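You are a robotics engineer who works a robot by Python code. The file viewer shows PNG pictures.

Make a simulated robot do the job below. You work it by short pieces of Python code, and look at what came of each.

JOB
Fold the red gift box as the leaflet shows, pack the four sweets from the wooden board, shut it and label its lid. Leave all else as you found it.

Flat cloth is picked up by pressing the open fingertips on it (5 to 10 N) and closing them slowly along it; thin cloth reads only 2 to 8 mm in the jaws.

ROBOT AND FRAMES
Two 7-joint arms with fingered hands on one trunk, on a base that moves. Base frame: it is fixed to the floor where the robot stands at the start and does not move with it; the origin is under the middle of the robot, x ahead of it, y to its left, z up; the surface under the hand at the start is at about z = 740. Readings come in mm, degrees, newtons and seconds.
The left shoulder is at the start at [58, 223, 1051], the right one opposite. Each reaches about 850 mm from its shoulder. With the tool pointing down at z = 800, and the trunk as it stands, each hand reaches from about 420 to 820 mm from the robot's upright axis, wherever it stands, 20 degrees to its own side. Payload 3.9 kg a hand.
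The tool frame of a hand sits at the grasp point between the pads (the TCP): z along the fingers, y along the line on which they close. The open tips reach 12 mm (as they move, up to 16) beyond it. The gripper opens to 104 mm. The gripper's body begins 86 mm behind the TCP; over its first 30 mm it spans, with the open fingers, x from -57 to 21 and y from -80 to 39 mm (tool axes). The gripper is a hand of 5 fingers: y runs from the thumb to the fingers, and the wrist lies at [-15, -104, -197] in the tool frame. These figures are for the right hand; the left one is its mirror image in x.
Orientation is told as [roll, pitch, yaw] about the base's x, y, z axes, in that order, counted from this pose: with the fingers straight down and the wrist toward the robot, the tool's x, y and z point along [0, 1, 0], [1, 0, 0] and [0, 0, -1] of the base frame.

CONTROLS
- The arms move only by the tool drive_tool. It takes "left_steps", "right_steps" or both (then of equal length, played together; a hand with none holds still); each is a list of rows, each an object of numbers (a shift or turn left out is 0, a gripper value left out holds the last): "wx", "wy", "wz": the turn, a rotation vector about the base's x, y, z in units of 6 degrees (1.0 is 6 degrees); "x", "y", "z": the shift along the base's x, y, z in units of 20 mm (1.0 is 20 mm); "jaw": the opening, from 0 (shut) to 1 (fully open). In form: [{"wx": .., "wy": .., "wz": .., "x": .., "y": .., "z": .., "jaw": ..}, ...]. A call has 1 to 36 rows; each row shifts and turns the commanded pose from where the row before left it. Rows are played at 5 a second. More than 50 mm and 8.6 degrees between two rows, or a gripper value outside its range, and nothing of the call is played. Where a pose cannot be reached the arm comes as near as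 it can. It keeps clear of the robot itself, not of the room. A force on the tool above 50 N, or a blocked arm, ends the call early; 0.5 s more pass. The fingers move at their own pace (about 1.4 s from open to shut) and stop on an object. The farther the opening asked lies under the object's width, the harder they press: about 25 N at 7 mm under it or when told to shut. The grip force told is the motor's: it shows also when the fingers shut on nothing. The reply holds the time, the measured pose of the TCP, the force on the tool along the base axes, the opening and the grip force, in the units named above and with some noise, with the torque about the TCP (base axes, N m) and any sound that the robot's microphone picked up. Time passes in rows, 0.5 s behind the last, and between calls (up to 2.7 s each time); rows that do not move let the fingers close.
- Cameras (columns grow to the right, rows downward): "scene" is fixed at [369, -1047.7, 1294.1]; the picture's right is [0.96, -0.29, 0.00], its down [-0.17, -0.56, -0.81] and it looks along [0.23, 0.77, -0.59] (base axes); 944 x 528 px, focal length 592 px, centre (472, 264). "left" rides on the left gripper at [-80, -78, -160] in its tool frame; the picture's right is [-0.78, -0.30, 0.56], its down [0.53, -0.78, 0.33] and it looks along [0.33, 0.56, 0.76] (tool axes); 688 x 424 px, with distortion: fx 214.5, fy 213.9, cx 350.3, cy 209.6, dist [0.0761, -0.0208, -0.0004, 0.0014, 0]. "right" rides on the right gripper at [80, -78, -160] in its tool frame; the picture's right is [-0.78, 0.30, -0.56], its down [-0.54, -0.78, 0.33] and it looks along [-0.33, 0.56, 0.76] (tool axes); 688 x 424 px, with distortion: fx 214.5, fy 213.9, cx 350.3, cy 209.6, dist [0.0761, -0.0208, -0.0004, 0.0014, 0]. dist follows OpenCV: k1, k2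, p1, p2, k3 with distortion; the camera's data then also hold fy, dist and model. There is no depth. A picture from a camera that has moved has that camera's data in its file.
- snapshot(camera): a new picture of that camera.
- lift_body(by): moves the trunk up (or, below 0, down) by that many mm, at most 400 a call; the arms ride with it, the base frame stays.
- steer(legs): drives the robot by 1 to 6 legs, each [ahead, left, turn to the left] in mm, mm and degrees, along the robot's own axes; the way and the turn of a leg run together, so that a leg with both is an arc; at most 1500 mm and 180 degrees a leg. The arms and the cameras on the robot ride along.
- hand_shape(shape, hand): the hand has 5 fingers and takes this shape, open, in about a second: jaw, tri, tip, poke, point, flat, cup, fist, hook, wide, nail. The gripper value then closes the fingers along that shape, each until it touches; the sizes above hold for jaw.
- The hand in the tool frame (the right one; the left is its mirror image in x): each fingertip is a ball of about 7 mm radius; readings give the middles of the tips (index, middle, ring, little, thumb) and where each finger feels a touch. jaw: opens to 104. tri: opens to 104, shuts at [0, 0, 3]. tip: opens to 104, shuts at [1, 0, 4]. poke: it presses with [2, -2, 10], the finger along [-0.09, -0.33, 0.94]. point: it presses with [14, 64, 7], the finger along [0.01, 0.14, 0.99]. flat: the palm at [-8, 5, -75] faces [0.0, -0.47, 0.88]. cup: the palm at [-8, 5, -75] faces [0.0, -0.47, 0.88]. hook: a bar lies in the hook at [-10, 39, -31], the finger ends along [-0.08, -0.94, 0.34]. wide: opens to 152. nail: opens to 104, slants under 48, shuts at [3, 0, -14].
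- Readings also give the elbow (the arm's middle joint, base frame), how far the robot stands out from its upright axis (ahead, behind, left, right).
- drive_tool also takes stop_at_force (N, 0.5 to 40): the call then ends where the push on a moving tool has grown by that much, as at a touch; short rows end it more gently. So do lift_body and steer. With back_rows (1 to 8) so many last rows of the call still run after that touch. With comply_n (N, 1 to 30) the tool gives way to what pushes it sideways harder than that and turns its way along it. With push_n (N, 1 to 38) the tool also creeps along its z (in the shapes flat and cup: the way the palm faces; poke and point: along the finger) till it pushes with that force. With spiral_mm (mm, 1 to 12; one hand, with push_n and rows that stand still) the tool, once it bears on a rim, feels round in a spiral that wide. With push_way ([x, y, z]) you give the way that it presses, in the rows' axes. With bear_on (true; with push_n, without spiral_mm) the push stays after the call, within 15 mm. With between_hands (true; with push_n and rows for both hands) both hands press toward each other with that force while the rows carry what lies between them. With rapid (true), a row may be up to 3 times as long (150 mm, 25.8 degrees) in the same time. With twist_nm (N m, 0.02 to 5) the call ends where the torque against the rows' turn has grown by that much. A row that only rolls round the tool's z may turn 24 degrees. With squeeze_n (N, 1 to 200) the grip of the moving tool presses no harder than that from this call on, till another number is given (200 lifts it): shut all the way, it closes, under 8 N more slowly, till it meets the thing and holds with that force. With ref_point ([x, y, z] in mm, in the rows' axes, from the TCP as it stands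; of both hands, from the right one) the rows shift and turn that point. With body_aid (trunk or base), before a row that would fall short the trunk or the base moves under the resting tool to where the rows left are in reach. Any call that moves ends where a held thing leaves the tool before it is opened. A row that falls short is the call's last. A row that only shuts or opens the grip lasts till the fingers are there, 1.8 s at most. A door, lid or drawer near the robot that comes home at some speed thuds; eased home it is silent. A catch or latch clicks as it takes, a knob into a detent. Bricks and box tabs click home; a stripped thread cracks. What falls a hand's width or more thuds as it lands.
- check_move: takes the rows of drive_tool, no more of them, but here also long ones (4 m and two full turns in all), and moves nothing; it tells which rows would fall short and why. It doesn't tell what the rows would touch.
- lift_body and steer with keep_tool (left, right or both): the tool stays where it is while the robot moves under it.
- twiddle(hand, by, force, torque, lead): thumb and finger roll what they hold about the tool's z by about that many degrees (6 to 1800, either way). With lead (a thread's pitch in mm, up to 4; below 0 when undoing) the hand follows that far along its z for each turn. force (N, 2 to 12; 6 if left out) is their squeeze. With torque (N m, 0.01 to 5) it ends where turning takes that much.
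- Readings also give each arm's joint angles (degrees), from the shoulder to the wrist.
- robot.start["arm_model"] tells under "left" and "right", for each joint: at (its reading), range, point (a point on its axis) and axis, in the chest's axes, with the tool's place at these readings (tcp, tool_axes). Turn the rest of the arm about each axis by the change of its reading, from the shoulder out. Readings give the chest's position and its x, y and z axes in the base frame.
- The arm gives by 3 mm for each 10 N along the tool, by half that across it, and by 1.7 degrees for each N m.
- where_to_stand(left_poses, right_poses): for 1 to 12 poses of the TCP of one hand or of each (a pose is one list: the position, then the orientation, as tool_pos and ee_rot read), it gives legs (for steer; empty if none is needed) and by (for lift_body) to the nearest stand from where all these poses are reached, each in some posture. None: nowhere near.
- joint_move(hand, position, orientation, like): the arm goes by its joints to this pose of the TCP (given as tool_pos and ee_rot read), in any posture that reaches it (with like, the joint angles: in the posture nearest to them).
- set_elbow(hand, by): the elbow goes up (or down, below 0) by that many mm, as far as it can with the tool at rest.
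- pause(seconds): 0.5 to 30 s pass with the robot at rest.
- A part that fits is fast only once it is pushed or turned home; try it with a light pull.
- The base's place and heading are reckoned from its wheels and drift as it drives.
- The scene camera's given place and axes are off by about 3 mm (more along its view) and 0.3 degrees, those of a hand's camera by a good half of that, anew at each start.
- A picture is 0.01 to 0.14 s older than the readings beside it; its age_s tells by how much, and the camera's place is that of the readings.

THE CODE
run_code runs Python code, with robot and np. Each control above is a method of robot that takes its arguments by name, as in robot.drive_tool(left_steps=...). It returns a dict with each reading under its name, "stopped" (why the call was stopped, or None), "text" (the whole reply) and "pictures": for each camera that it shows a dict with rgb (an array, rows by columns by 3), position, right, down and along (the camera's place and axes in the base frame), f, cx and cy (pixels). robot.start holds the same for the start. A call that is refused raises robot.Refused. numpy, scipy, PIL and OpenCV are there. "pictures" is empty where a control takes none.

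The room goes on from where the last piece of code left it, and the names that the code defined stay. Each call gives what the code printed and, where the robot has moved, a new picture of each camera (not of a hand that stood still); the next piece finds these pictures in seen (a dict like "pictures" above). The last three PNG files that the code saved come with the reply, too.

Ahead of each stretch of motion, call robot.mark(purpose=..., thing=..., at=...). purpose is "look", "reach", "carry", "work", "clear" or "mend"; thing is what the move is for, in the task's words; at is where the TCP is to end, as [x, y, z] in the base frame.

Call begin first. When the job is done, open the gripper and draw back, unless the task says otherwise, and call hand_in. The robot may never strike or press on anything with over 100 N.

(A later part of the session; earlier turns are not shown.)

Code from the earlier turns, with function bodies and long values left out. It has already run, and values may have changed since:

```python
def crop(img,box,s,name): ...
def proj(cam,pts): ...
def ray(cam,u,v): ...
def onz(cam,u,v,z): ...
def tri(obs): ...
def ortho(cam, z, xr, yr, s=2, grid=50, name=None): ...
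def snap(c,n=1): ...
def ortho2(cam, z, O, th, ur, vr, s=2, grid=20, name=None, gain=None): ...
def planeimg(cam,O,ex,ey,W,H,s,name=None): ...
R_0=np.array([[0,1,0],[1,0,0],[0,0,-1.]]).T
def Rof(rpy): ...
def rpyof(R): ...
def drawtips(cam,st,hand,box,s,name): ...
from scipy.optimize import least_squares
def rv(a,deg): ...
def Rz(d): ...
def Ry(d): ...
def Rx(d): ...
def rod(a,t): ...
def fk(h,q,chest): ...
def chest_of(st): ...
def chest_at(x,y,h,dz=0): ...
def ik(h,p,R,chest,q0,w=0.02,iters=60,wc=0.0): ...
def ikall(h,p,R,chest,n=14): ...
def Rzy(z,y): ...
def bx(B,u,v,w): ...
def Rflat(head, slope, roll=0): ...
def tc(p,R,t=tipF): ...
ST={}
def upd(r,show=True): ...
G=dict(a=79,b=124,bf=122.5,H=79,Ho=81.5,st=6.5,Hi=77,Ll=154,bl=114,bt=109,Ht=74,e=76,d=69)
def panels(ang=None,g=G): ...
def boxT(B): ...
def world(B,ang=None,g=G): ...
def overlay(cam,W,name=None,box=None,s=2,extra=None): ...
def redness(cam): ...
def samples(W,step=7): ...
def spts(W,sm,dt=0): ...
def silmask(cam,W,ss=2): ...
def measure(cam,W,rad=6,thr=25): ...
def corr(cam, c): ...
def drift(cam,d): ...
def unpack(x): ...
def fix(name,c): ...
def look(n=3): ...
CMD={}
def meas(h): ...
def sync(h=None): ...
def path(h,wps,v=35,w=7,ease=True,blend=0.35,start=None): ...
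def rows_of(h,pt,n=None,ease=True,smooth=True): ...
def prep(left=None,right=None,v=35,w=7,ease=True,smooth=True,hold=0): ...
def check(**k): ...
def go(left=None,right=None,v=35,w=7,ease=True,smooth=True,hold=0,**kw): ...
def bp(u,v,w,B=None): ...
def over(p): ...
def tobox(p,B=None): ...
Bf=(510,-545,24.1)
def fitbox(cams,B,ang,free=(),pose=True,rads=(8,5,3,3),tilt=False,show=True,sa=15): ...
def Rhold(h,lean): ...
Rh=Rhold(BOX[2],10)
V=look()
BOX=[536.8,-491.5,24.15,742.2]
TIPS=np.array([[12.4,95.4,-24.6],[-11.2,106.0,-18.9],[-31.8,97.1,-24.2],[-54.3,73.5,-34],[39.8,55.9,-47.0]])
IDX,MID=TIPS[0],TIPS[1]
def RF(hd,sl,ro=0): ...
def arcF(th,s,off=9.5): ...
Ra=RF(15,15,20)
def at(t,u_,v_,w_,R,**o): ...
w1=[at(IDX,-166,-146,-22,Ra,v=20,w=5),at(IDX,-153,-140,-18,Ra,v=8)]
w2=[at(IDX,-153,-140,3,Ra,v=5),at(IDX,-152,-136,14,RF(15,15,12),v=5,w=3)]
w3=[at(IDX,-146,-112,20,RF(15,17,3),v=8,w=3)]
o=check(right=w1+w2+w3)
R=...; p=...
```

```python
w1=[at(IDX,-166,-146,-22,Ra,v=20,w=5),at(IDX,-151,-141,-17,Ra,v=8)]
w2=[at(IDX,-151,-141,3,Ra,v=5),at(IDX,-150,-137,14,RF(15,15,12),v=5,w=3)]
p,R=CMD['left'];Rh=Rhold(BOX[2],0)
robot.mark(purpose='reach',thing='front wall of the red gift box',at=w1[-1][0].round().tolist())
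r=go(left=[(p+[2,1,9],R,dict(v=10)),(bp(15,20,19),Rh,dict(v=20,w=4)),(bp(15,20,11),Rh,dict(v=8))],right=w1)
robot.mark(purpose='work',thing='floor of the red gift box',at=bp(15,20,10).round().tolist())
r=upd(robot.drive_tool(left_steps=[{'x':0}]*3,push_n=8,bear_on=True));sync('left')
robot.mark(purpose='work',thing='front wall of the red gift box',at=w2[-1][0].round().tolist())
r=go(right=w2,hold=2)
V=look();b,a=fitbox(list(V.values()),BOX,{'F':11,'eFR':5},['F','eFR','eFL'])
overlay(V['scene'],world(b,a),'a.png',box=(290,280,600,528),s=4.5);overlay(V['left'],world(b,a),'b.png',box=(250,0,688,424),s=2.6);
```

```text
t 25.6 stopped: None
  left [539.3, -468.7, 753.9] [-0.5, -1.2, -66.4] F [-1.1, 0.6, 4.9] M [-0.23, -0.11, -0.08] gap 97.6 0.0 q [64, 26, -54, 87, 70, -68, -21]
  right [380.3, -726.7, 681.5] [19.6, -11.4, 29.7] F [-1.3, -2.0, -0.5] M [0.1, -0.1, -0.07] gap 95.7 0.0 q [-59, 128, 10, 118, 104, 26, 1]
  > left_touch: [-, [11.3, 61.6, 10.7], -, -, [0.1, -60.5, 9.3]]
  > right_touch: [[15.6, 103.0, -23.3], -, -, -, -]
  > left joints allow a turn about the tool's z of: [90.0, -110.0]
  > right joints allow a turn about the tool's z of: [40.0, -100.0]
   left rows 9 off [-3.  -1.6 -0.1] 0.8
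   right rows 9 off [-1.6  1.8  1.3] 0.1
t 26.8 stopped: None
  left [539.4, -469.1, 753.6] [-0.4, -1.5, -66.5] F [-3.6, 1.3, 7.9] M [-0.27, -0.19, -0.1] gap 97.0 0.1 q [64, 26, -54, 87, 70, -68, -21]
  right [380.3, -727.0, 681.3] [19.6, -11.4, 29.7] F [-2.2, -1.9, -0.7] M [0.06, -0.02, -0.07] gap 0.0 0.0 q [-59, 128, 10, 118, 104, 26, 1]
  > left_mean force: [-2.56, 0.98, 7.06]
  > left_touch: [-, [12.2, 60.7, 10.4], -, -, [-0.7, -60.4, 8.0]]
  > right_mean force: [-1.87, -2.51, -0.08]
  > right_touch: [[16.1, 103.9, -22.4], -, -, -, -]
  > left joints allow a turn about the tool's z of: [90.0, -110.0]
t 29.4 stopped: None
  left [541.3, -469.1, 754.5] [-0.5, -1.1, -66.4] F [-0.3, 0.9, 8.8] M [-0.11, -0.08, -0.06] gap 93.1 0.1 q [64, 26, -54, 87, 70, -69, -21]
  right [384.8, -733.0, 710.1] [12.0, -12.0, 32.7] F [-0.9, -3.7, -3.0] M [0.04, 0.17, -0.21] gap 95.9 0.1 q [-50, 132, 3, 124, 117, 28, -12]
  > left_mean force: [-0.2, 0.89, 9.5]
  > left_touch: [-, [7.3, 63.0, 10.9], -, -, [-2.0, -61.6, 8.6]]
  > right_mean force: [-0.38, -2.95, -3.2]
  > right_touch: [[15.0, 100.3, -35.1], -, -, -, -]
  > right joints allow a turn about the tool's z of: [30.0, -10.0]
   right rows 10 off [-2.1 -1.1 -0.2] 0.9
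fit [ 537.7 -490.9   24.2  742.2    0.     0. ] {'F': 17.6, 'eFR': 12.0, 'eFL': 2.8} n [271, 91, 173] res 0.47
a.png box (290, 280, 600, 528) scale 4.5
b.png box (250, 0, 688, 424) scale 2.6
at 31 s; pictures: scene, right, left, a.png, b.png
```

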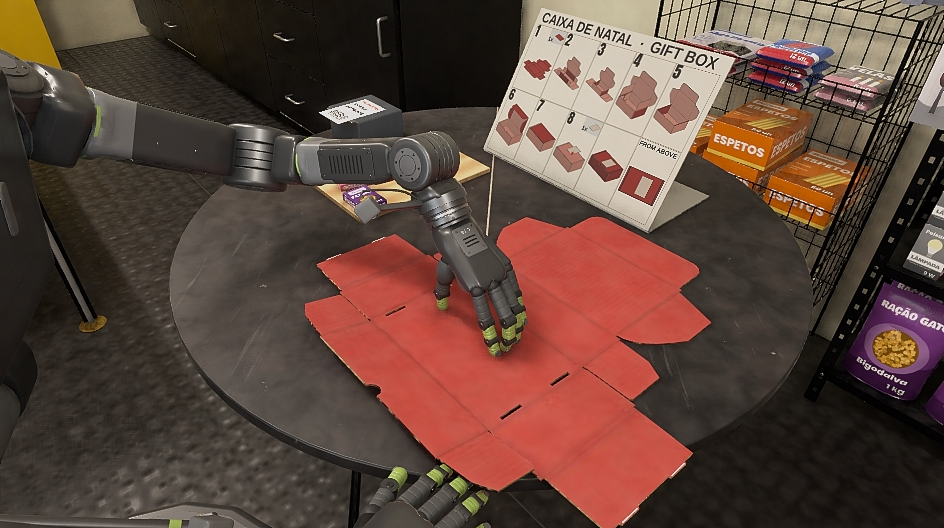

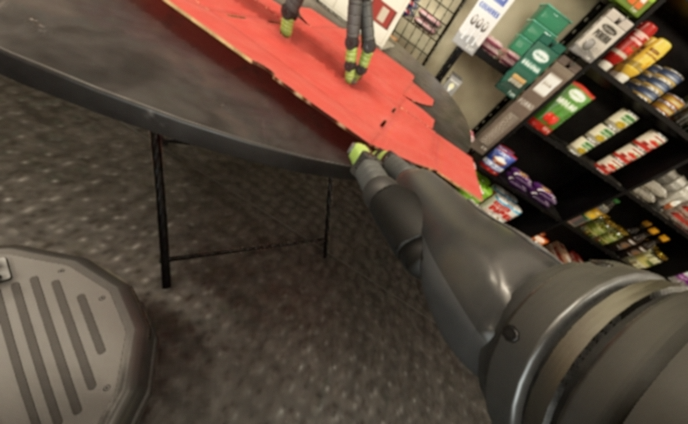

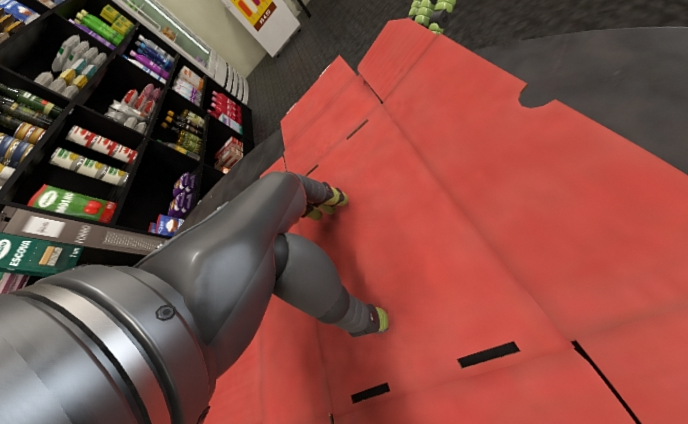

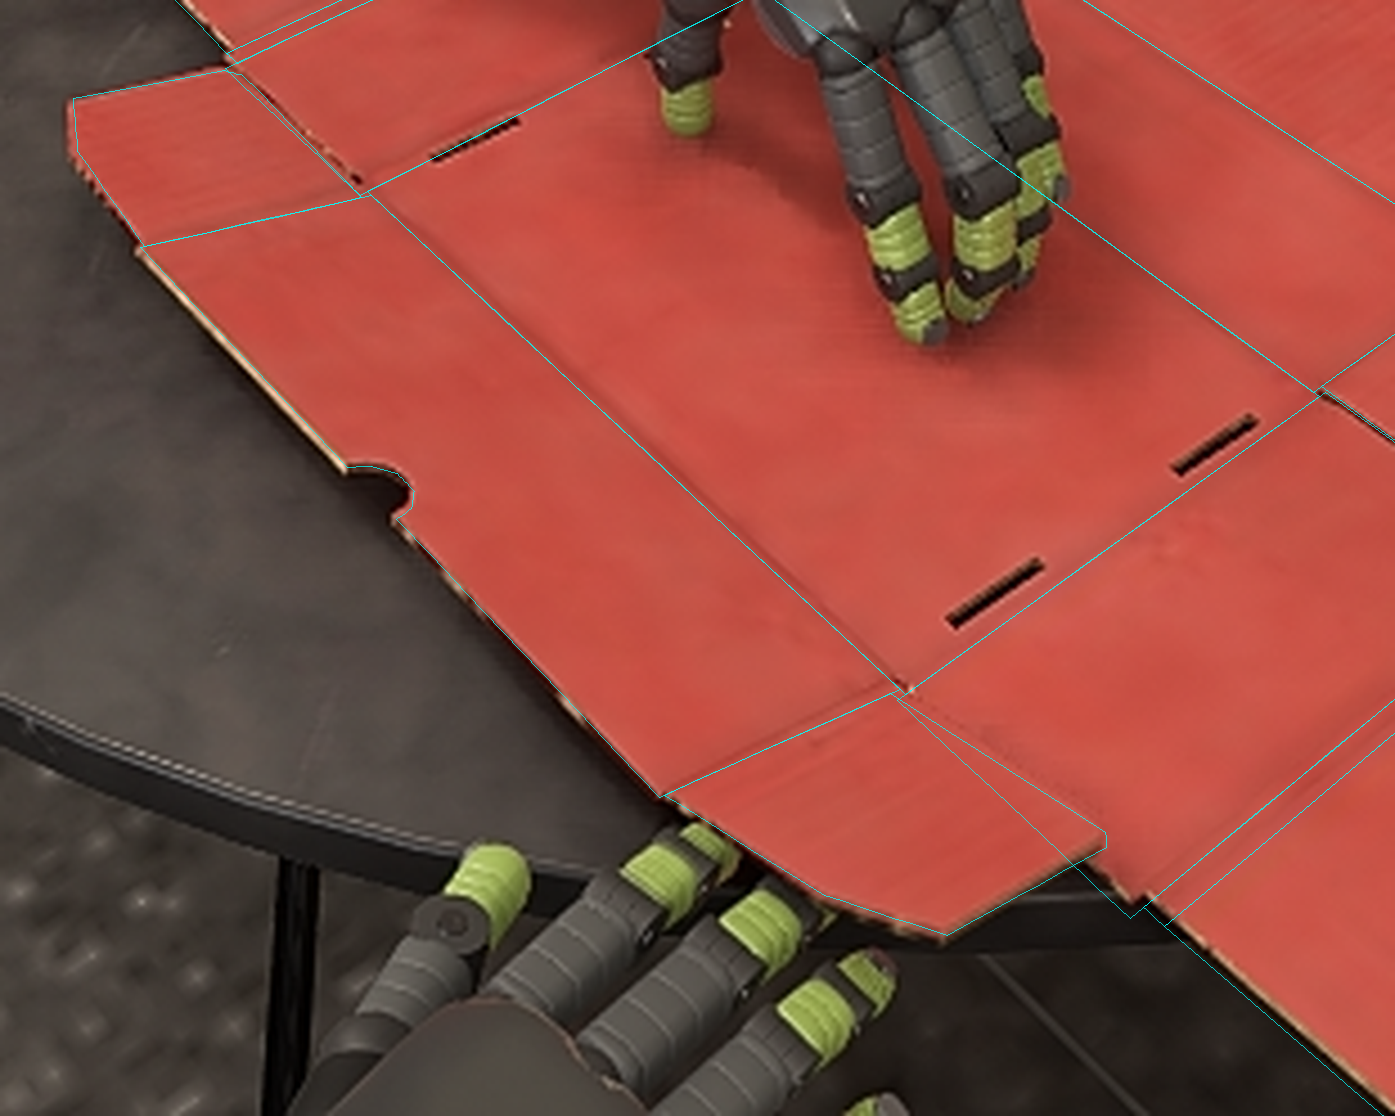

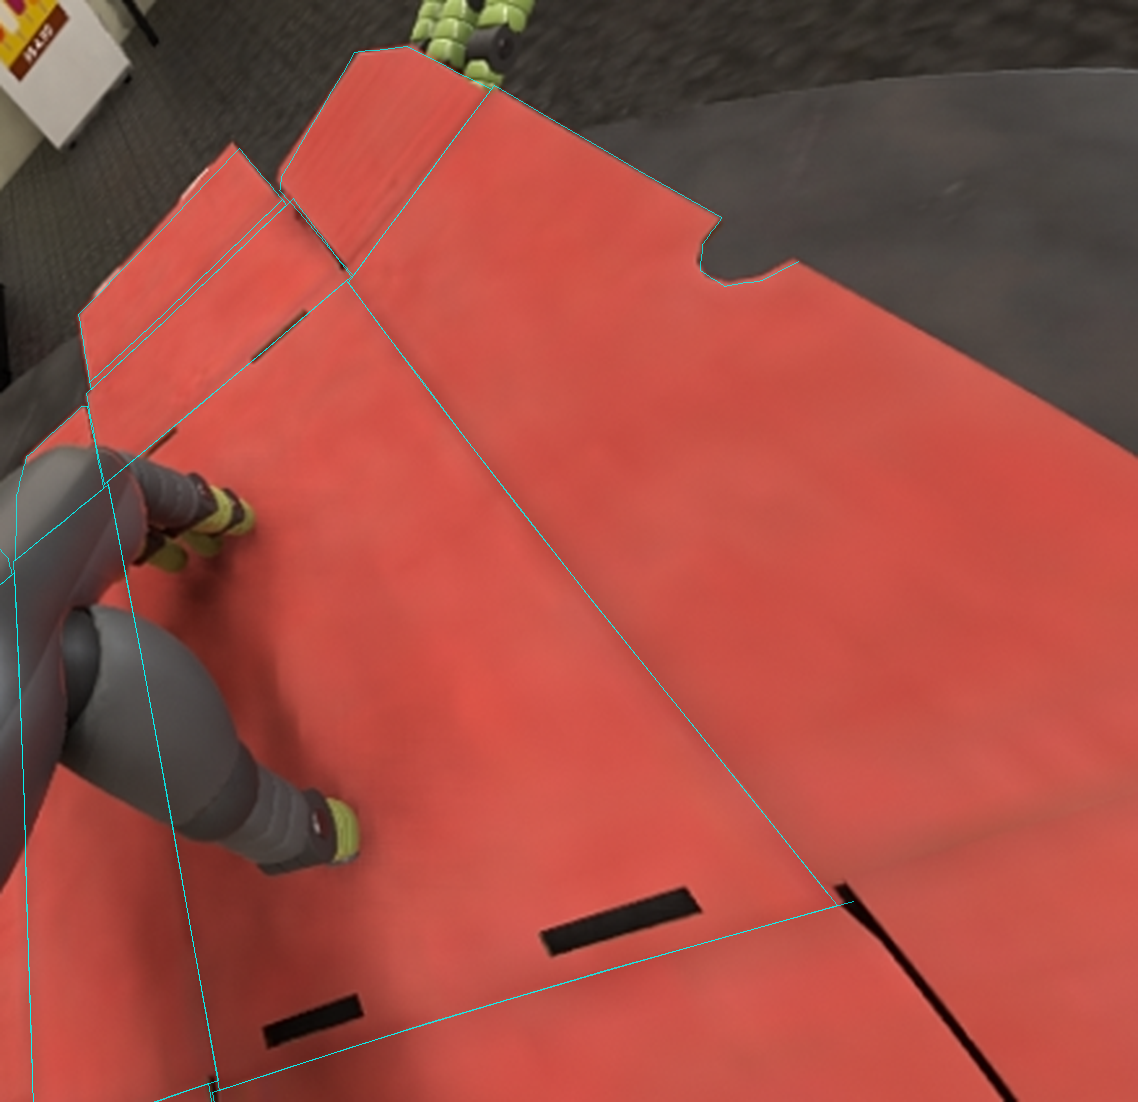

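```python
BOX=[537.5,-491,24.2,742.2]
w3=[at(IDX,-143,-112,20,RF(15,17,3),v=7,w=3)]
for th,v in((38,-106),(52,-100),(66,-95),(80,-92),(90,-90),(100,-90)):
    u,w=arcF(th,62);w3.append(at(MID,u,v,w,RF(15,20,0),v=8,w=3))
o=check(right=w3)
robot.mark(purpose='work',thing='floor of the red gift box',at=CMD['left'][0].round().tolist())
r=upd(robot.drive_tool(left_steps=[{'x':0}]*3,push_n=14,bear_on=True));sync('left')
robot.mark(purpose='work',thing='front wall of the red gift box',at=w3[-1][0].round().tolist())
r=go(right=w3,hold=3)
V=look();b,a=fitbox(list(V.values()),BOX,{'F':98,'eFR':2},['F','eFR','eFL'])
overlay(V['scene'],world(b,a),'a.png',box=(290,200,600,528),s=3.5);overlay(V['left'],world(b,a),'b.png',box=(250,0,688,424),s=2.6);
```

```text
17 rows: every row is in reach
right fingertips at the last pose, as now bent (base frame): [[481.0, -594.0, 809.0], [504.0, -605.0, 806.0], [510.0, -628.0, 809.0], [503.0, -661.0, 812.0], [431.0, -598.0, 826.0]]
t 34.4 stopped: None
  left [541.6, -469.4, 754.0] [-0.4, -1.3, -66.2] F [1.1, 0.5, 12.6] M [-0.08, -0.11, 0.04] gap 95.9 0.0 q [64, 26, -54, 87, 70, -68, -21]
  right [386.4, -732.0, 711.5] [11.8, -11.8, 33.4] F [0.0, 0.0, -3.5] M [-0.23, 0.27, 0.01] gap 95.9 0.0 q [-50, 132, 4, 124, 117, 28, -12]
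  > left_mean force: [1.73, 0.3, 11.13]
  > left_touch: [-, [7.5, 62.0, 11.1], -, -, [-3.2, -62.4, 8.0]]
  > right_mean force: [-0.26, -0.15, -3.53]
  > right_touch: [[16.5, 99.1, -30.3], -, -, -, -]
  > left joints allow a turn about the tool's z of: [90.0, -110.0]
t 39.2 stopped: None
  left [543.7, -467.7, 752.7] [-0.2, -1.4, -65.8] F [3.3, 1.7, 14.9] M [-0.12, -0.15, 0.15] gap 94.0 0.1 q [64, 26, -54, 87, 70, -68, -21]
  right [417.2, -661.6, 772.5] [0.1, -8.7, 39.6] F [-2.4, 0.7, 0.4] M [0.03, -0.14, 0.11] gap 95.9 0.1 q [-42, 147, 16, 131, 163, 27, -47]
  > left_mean force: [2.95, 1.0, 14.44]
  > left_touch: [-, [11.1, 61.9, 11.2], -, -, [-3.8, -62.8, 8.2]]
  > right_mean force: [-2.79, -0.97, -0.19]
  > right_touch: [-, [-13.7, 116.8, -23.2], -, -, -]
  > right joints allow a turn about the tool's z of: [0.0, -120.0]
   right rows 20 off [-0.7 -1.   1.4] 0.7
fit [ 539.2 -491.4   25.3  742.2    0.     0. ] {'F': 98.3, 'eFR': 2.0, 'eFL': 0.0} n [264, 135, 159] res 0.57
a.png box (290, 200, 600, 528) scale 3.5
b.png box (250, 0, 688, 424) scale 2.6
at 41 s; pictures: scene, right, left, a.png, b.png
```

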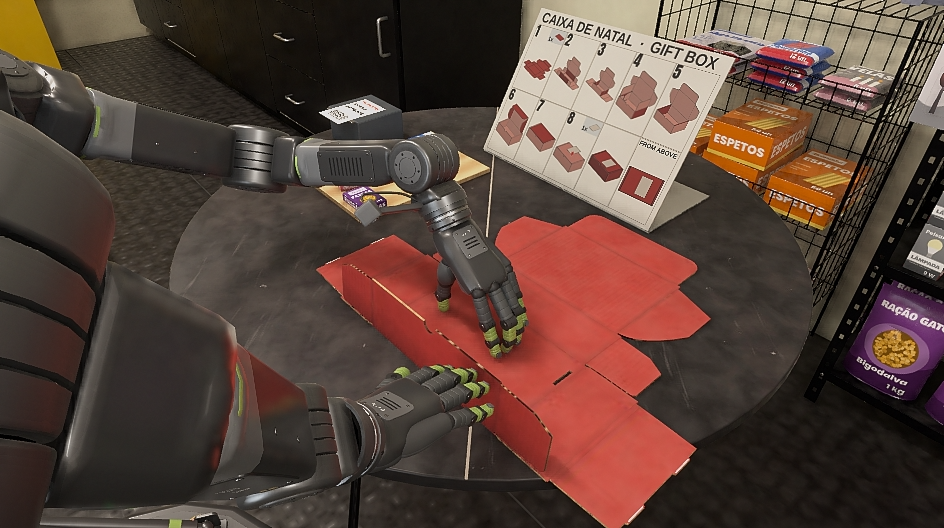

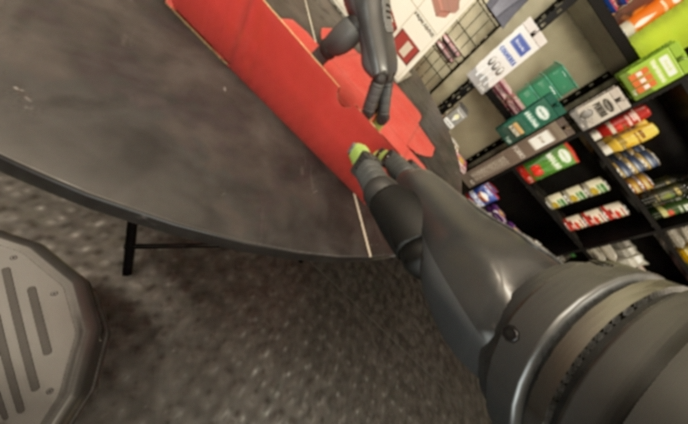

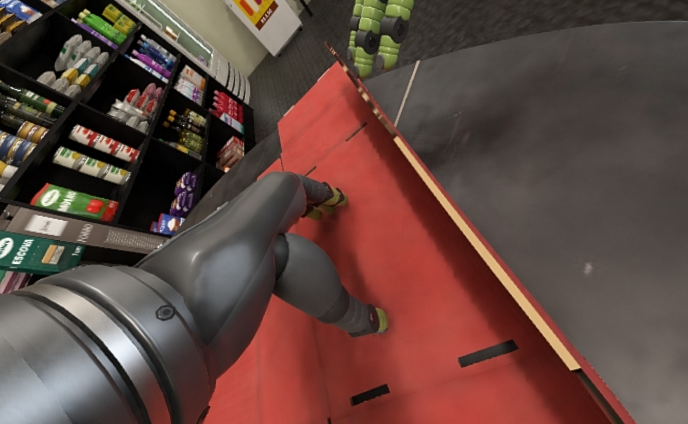

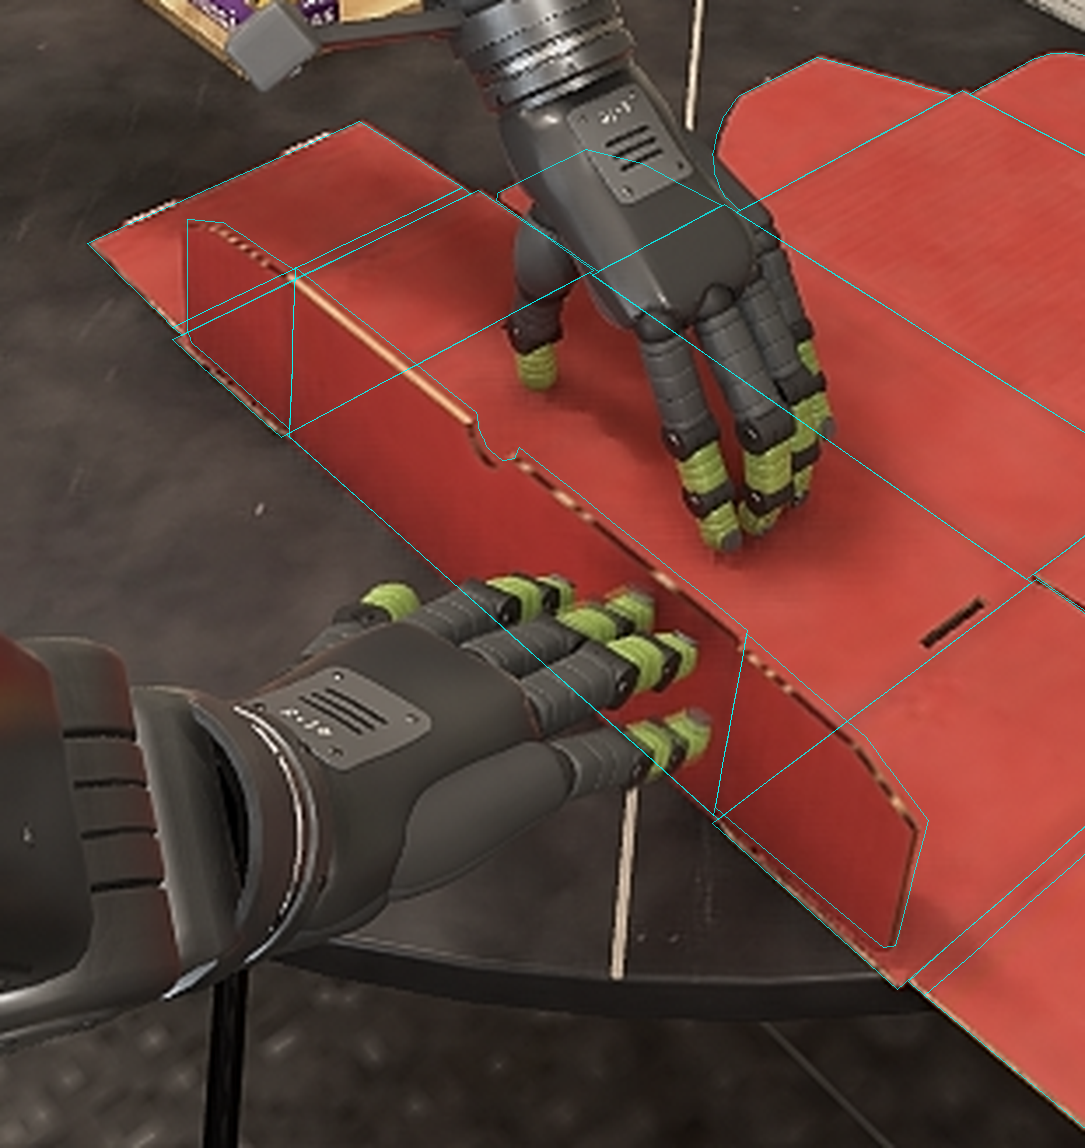

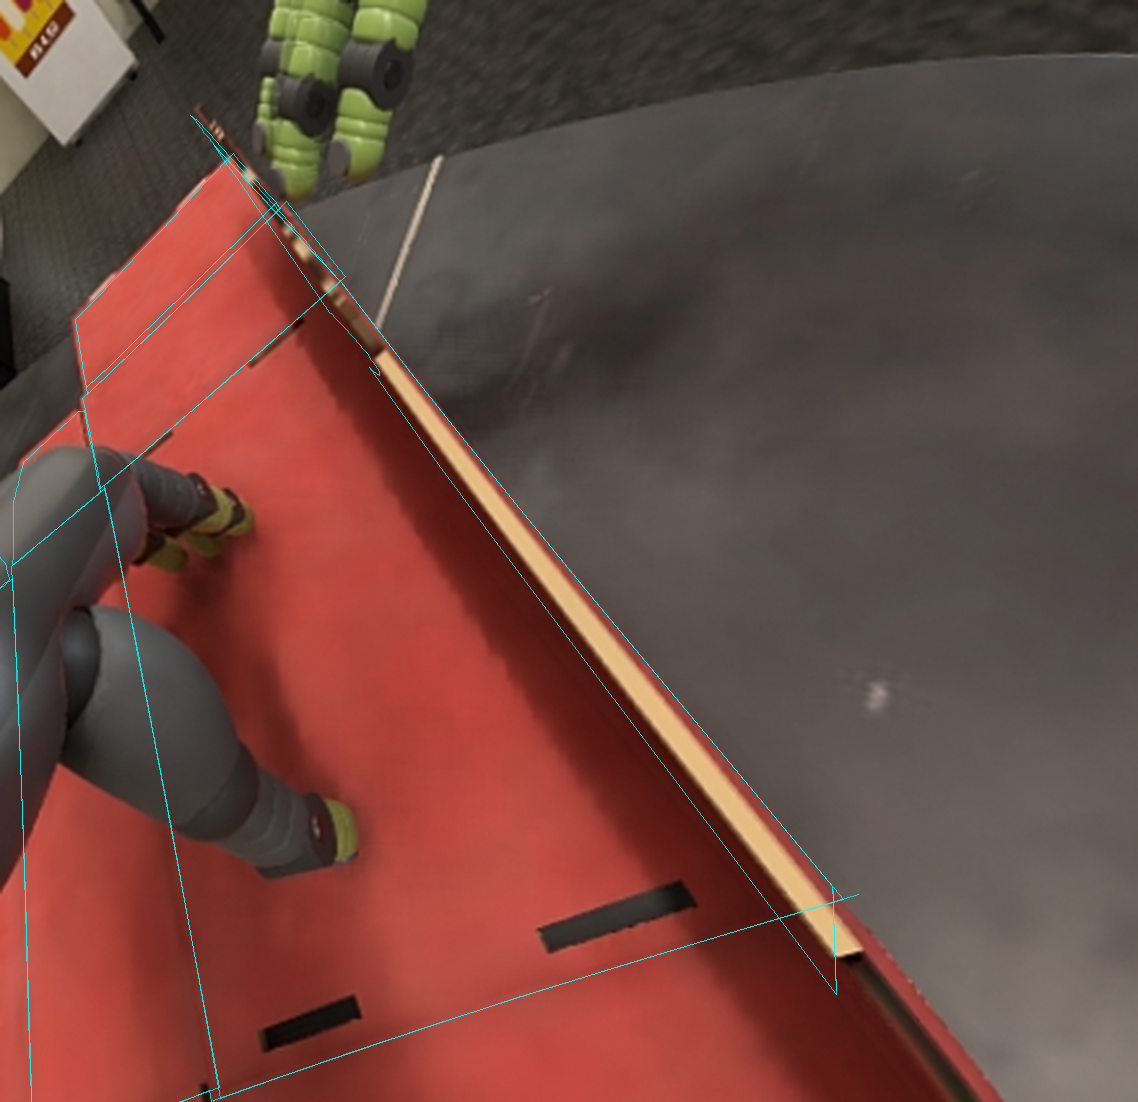

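```python
BOX=[539.2,-491.4,25.3,742.2]
def wF(ths,v=8,vv=-90):
    return [at(MID,arcF(th,62,11.5)[0],vv,arcF(th,62,11.5)[1],RF(14,20,0),v=v,w=3) for th in ths]
robot.mark(purpose='work',thing='front wall of the red gift box',at=wF([68])[0][0].round().tolist())
r=go(right=wF([85,68]),hold=3)
V=look()
for F in(70,80,90): b,a=fitbox(list(V.values()),BOX,{'F':F},['F','eFR','eFL'])
overlay(V['scene'],world(BOX,{'F':80}),'a.png',box=(290,200,600,528),s=3.5);overlay(V['left'],world(BOX,{'F':80}),'b.png',box=(250,0,688,424),s=2.6);
```

```text
t 43.3 stopped: None
  left [543.6, -468.2, 752.4] [-0.1, -1.5, -66.1] F [1.5, 1.5, 13.5] M [-0.09, -0.14, -0.04] gap 93.7 0.0 q [64, 26, -54, 87, 70, -68, -21]
  right [388.7, -677.4, 762.5] [-0.1, -7.8, 39.0] F [-0.1, -0.2, -1.5] M [-0.08, 0.04, -0.05] gap 95.9 0.1 q [-42, 144, 12, 135, 161, 30, -49]
  > left_mean force: [1.93, 1.02, 13.77]
  > left_touch: [-, [10.9, 61.2, 11.2], -, -, [-3.2, -63.0, 8.2]]
  > right_mean force: [-0.77, -0.72, -0.13]
  > right_touch: [-, [-15.4, 112.3, -16.2], -, -, -]
  > right joints allow a turn about the tool's z of: [0.0, -140.0]
   right rows 9 off [-1.3 -0.6  1. ] 0.4
fit [ 544.9 -487.8   25.1  742.2    0.     0. ] {'F': 60.7, 'eFR': 1.9, 'eFL': -0.9} n [335, 84, 111] res 0.53
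fit [ 540.3 -490.3   25.2  742.2    0.     0. ] {'F': -284.4, 'eFR': 356.5, 'eFL': 4.1} n [226, 55, 113] res 0.28
fit [ 540.2 -490.2   25.2  742.2    0.     0. ] {'F': -625.1, 'eFR': -5.3, 'eFL': 0.0} n [214, 39, 112] res 0.26
a.png box (290, 200, 600, 528) scale 3.5
b.png box (250, 0, 688, 424) scale 2.6
at 45 s; pictures: scene, right, a.png, b.png
```

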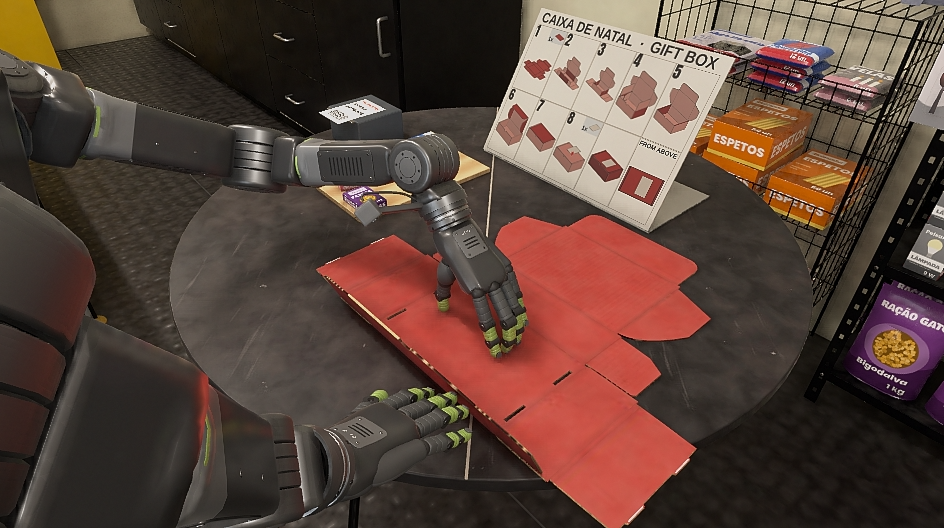

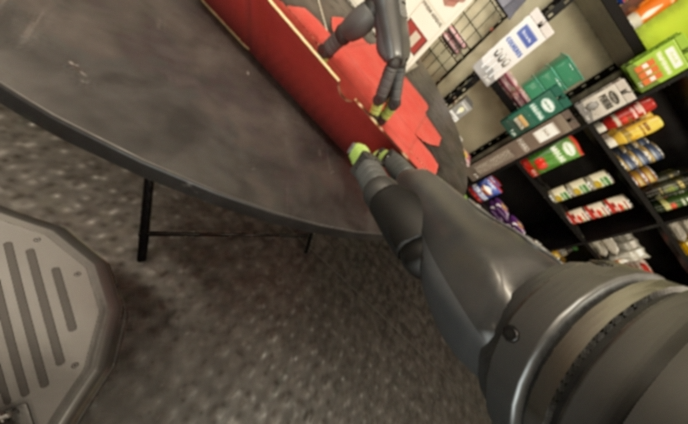

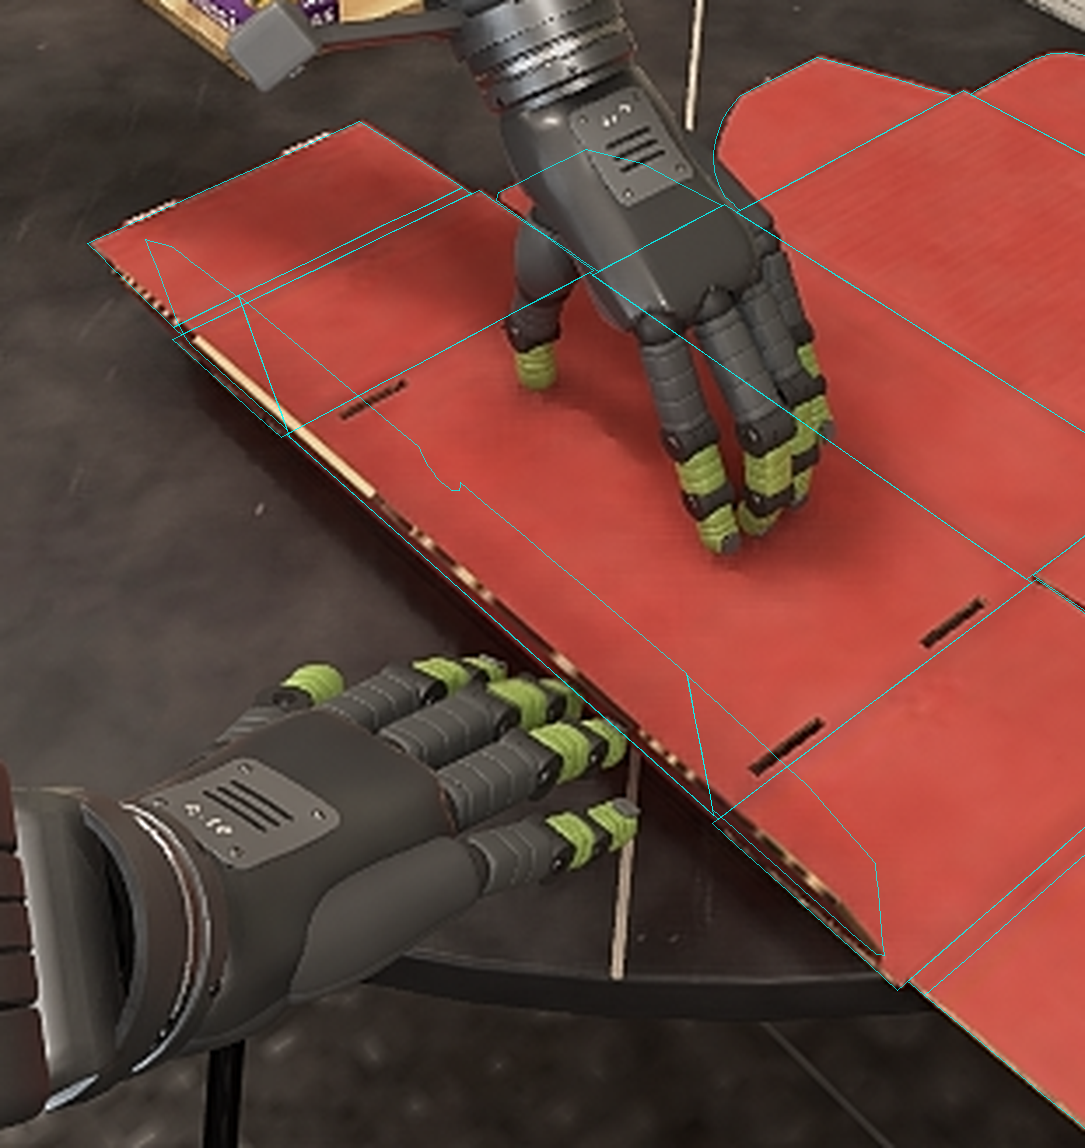

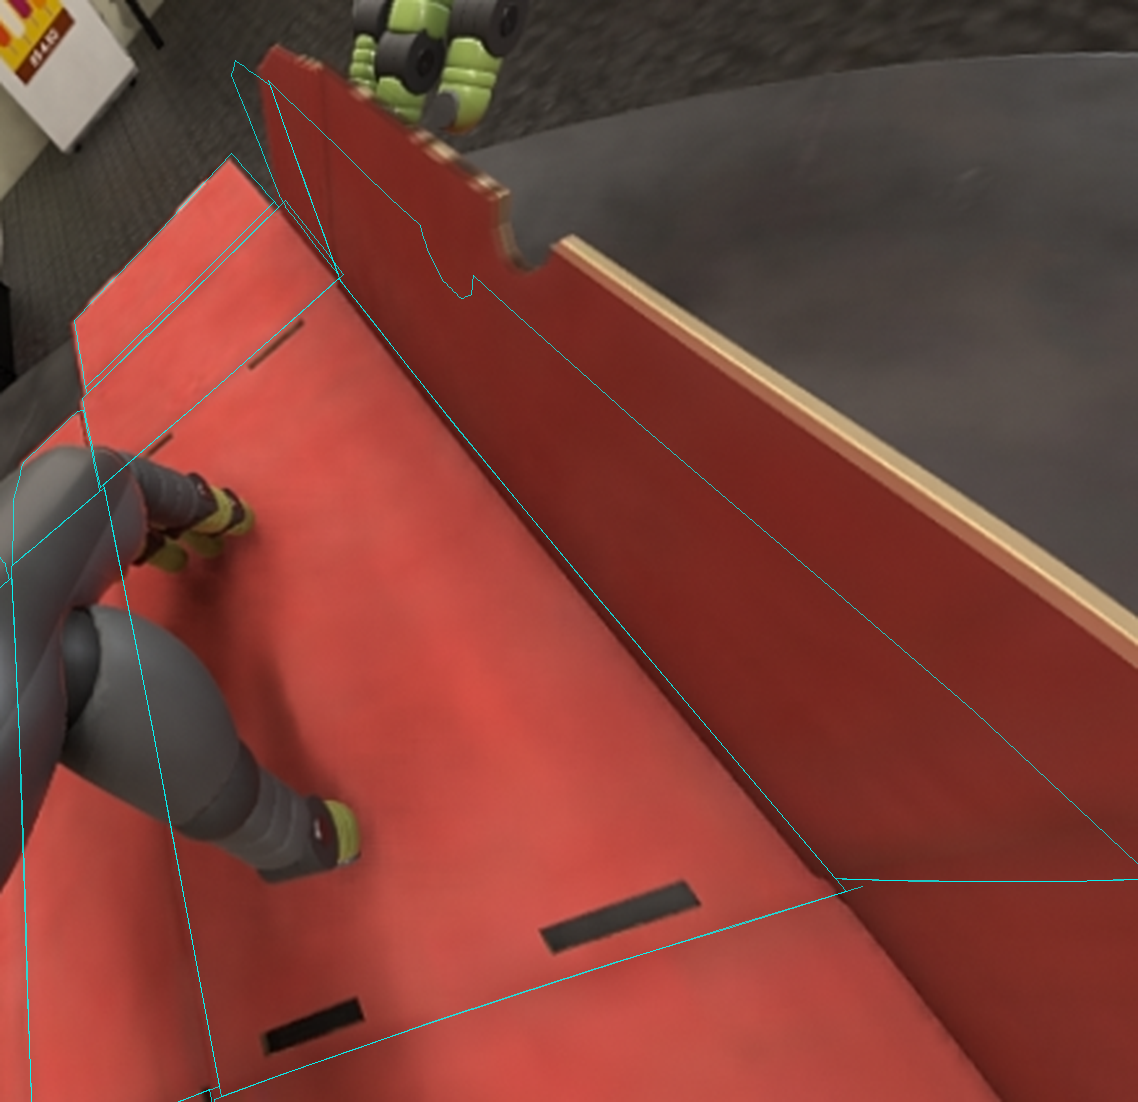

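```python
def fitbox(cams,B,ang,free=(),pose=True,rads=(8,5,3,3),tilt=False,show=True,sa=15):
    free=list(free);nb=(6 if tilt else 3) if pose else 0;B=list(B)+[0]*(6-len(B))
    x0=np.r_[B[:nb],[ang.get(k,0) for k in free]].astype(float);x=x0.copy();sg=np.r_[[15,15,5,10,10,10][:nb],[sa]*len(free)]
    def un(x): 
        a=dict(ang);a.update(zip(free,x[nb:]));return list(x[:nb])+B[nb:],a
    for rad in rads:
        W=world(*un(x));ms=[measure(c,W,rad) for c in cams]
        def res(d):
            W=world(*un(x0+d));return np.r_[np.concatenate([np.nan_to_num(((proj(c,spts(W,m[0]))-m[1])*m[2]).sum(1)) for c,m in zip(cams,ms) if len(m[0])]),d/sg]
        s=least_squares(res,np.clip(x-x0,-2.4*sg,2.4*sg),loss='cauchy',f_scale=max(0.7,rad/4),max_nfev=15,bounds=(-2.5*sg,2.5*sg),diff_step=None);x=x0+s.x
    b,a=un(x)
    if show: print('fit',np.round(b,1),{k:round(float(a[k]),1) for k in free},'n',[len(m[0]) for m in ms],'res',np.round(np.median(np.abs(s.fun)),2))
    return b,a
def angle_from(cam,uv,panel,vert,key,B,ang,lo=-20,hi=190):
    """hinge angle that puts a panel vertex nearest to a picked pixel"""
    best=[]
    for t in np.arange(lo,hi,.5):
        a=dict(ang);a[key]=t;best.append((np.nan_to_num(np.linalg.norm(proj(cam,world(B,a)[panel][vert])-uv),nan=1e9),t))
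    return min(best)
print(angle_from(V['scene'],np.array([290+197/3.5,200+340/3.5]),'F',1,'F',BOX,{}),angle_from(V['left'],np.array([250+555/2.6,245/2.6]),'F',2,'F',BOX,{}))
r=go(right=wF([55,42]),hold=3)
V=look()
overlay(V['scene'],world(BOX,{'F':55}),'a.png',box=(290,200,600,528),s=3.5);overlay(V['left'],world(BOX,{'F':55}),'b.png',box=(250,0,688,424),s=2.6);
for F in(50,56): b,a=fitbox(list(V.values()),BOX,{'F':F},['F','eFR','eFL'])
```

```text
(np.float64(2.389367086876422), np.float64(64.0)) (np.float64(4.8831821728373574), np.float64(69.0))
t 48.9 stopped: None
  left [543.5, -468.2, 752.6] [-0.2, -1.5, -66.4] F [1.1, 1.0, 14.0] M [-0.13, -0.16, -0.09] gap 94.2 0.0 q [64, 26, -54, 87, 70, -68, -21]
  right [373.3, -684.0, 742.4] [0.0, -7.9, 39.1] F [0.5, -0.1, 0.2] M [0.01, -0.01, 0.04] gap 95.9 0.0 q [-46, 142, 10, 136, 157, 34, -50]
  > left_mean force: [1.88, 0.89, 13.82]
  > left_touch: [-, [10.8, 62.1, 10.7], -, -, [-4.6, -62.7, 8.5]]
  > right_mean force: [0.23, 0.27, -0.41]
  > right joints allow a turn about the tool's z of: [10.0, -140.0]
   right rows 8 off [1.3 1.3 1.1] 0.3
a.png box (290, 200, 600, 528) scale 3.5
b.png box (250, 0, 688, 424) scale 2.6
fit [ 540.9 -490.5   25.2  742.2    0.     0. ] {'F': 50.8, 'eFR': 1.1, 'eFL': -0.9} n [275, 95, 123] res 0.49
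fit [ 540.9 -490.5   25.2  742.2    0.     0. ] {'F': 50.8, 'eFR': 1.1, 'eFL': 21.8} n [263, 94, 123] res 0.48
at 51 s; pictures: scene, right, a.png, b.png
```

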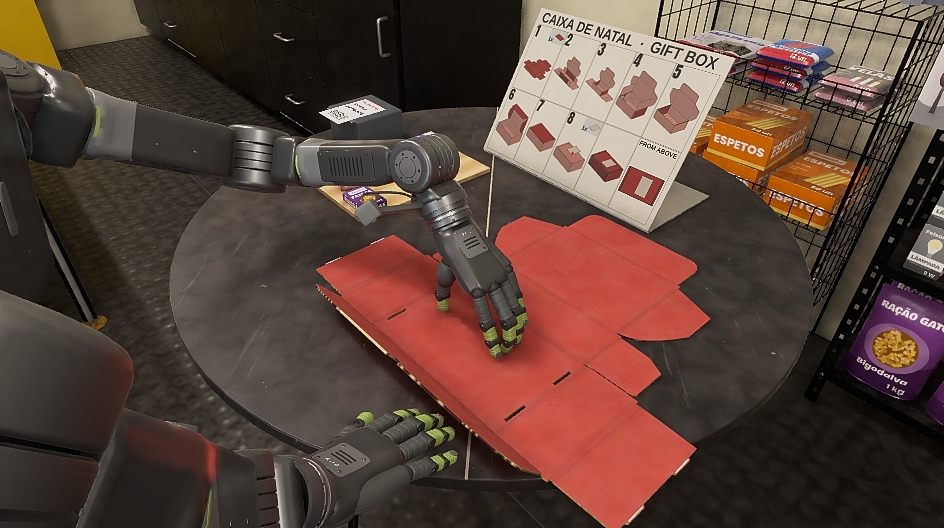

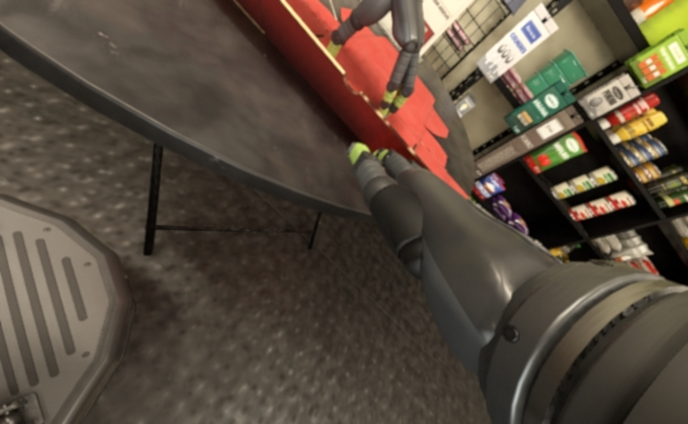

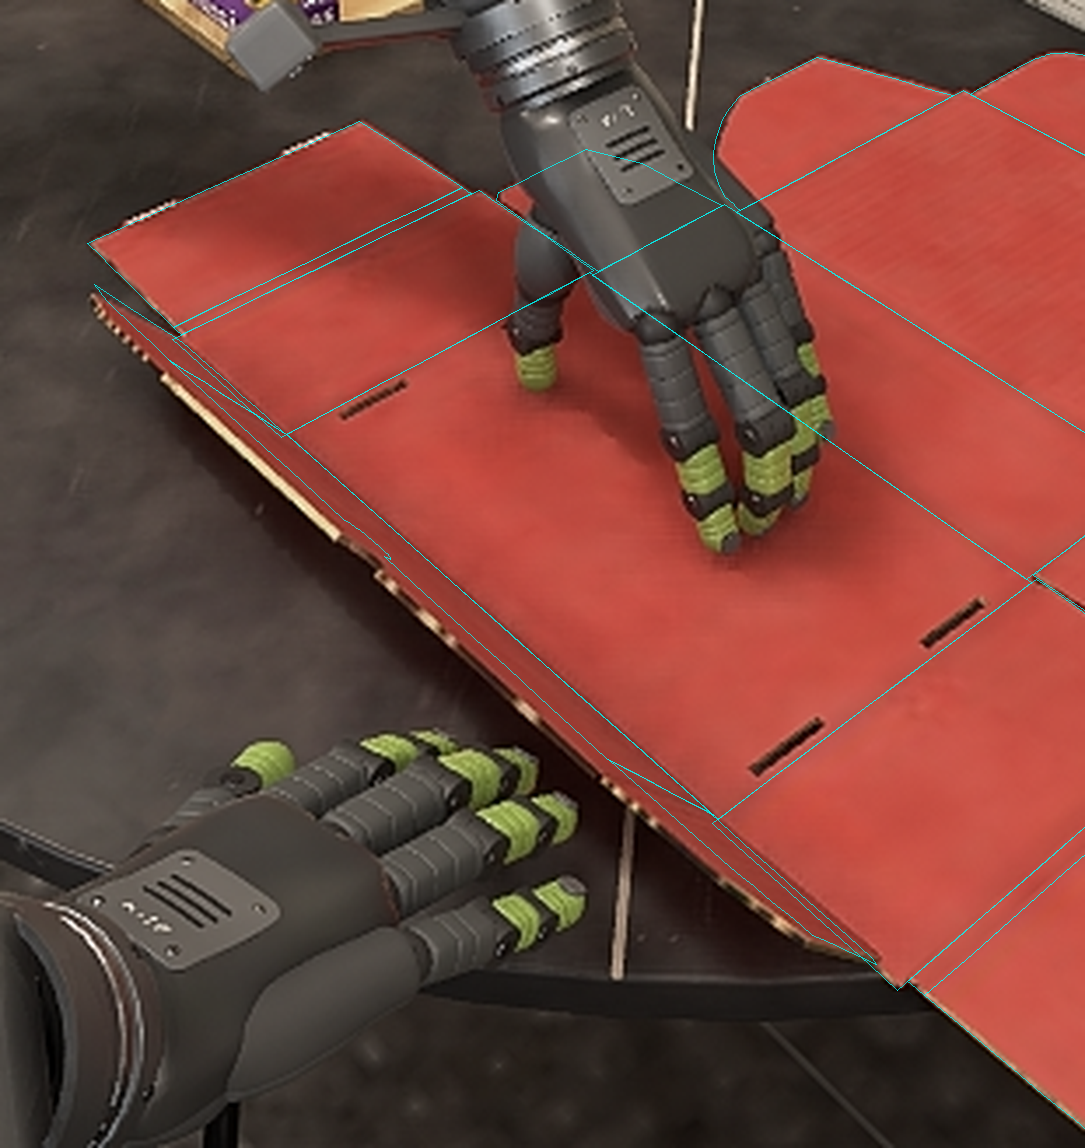

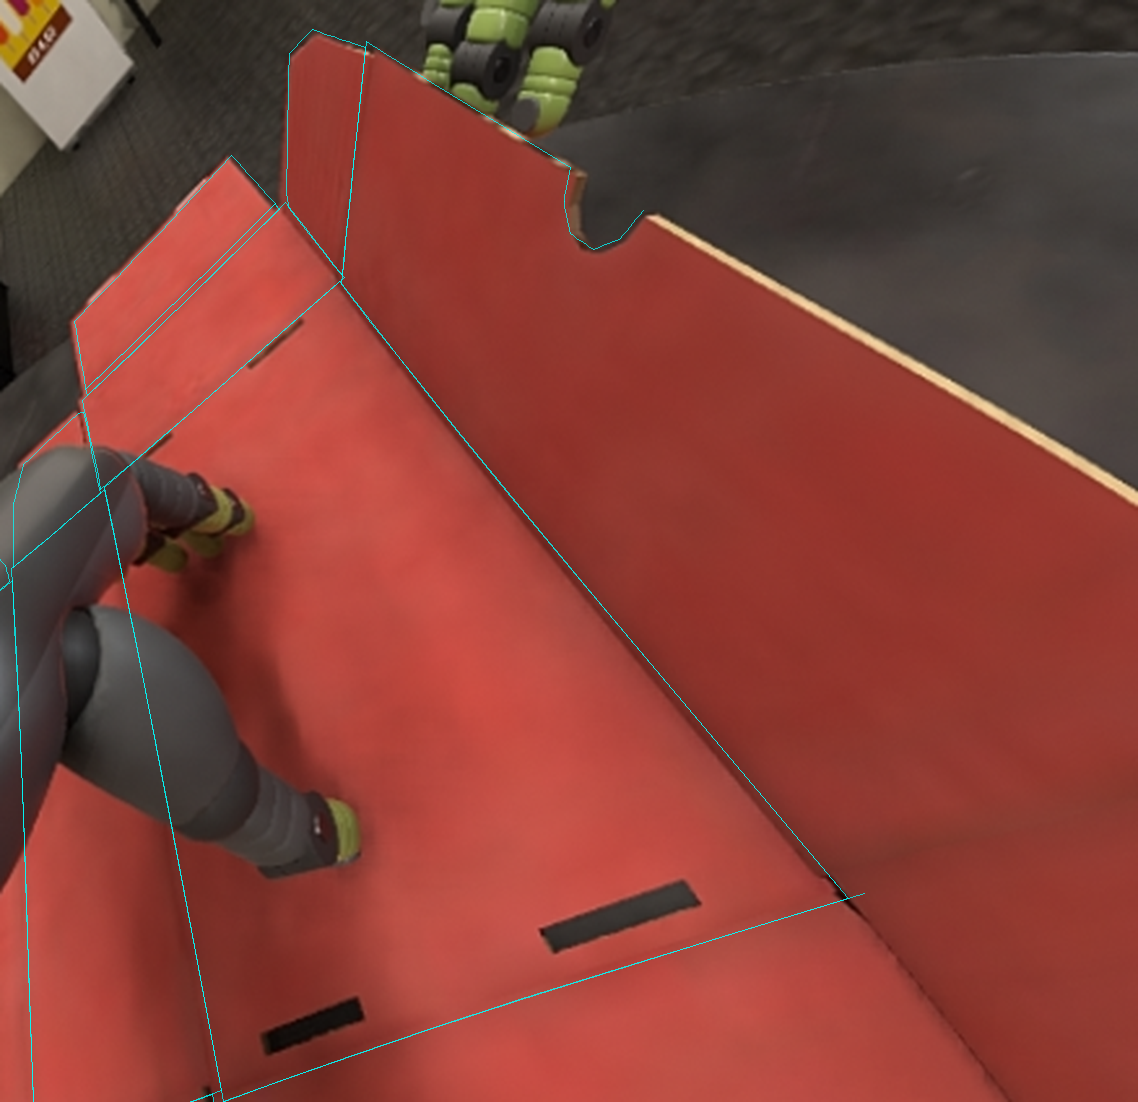

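```python
BOX=[540.5,-490.6,25.2,742.2]
def wF(ths,v=12,vv=-85,hd=14,sl=20):
    return [at(MID,arcF(th,62,10)[0],vv,arcF(th,62,10)[1],RF(hd,sl,0),v=v,w=3) for th in ths]
wp=wF([60,75,90,105],v=14)+wF([115,125,135],v=8,sl=24)
o=check(right=wp)
print(ST['right_elbow'],tobox(ST['left_tool_pos']))
ch=chest_of(ST)
for s in sorted(ikall('right',wp[-1][0],wp[-1][1],ch,30),key=lambda s:s[1][2]): print(s)
```

```text
11 rows: right hand would fall short: row 6, 7, 8 (row 6: joint 2, 5 at its end (1 is at the shoulder); short by 13.0 mm and 1.0 degrees; another posture of the arm reaches the last pose; with body_aid the robot looks for a place from which the rows are in reach)
right fingertips at the last pose, as now bent (base frame): [[516.0, -574.0, 799.0], [539.0, -586.0, 794.0], [546.0, -608.0, 798.0], [540.0, -640.0, 805.0], [467.0, -578.0, 818.0]]
[265.1, -936.5, 1182.8] [12.25193729 18.9907881   9.6       ]
([26, 2, -2, 121, 26, -102, -23], [152, -743, 744])
([26, -3, 1, 121, 23, -104, -28], [152, -719, 744])
([26, 3, -4, 121, 27, -101, -21], [153, -753, 745])
([27, -9, 5, 121, 18, -106, -34], [153, -683, 748])
([27, -11, 6, 121, 17, -106, -36], [153, -677, 749])
([27, -10, 5, 121, 17, -106, -35], [153, -680, 749])
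([27, -10, 5, 121, 17, -106, -35], [153, -678, 749])
([27, -10, 5, 121, 17, -106, -35], [153, -678, 749])
([27, 9, -7, 121, 31, -98, -16], [154, -784, 749])
([27, 11, -9, 121, -147, 96, 166], [155, -797, 752])
([27, 12, -9, 121, -147, 96, 167], [156, -801, 753])
([28, 13, -10, 121, -146, 95, 168], [156, -807, 754])
([30, 23, -18, 121, 39, -89, -3], [163, -858, 774])
([31, 26, -20, 121, 41, -87, -1], [165, -872, 782])
([32, 28, -21, 121, 42, -86, 0], [167, -880, 787])
([33, 30, -24, 121, 43, -84, 3], [170, -891, 795])
([35, 33, -26, 121, 44, -81, 5], [173, -905, 806])
([45, 45, -43, 121, 49, -70, 16], [191, -957, 865])
([45, 45, -43, 121, -131, 70, -164], [191, -957, 865])
([99, 54, -109, 121, 50, -40, 46], [243, -990, 1043])
([-62, 133, 48, 121, 43, -30, 64], [263, -966, 1112])
([121, 45, -137, 121, -141, 27, -111], [267, -957, 1127])
([-56, 137, 39, 121, 36, -25, 75], [271, -948, 1140])
([-54, 139, 36, 121, 32, -24, 81], [274, -940, 1151])
([-50, 144, 30, 121, 22, -21, 95], [280, -920, 1173])
at 53 s; pictures: scene
```

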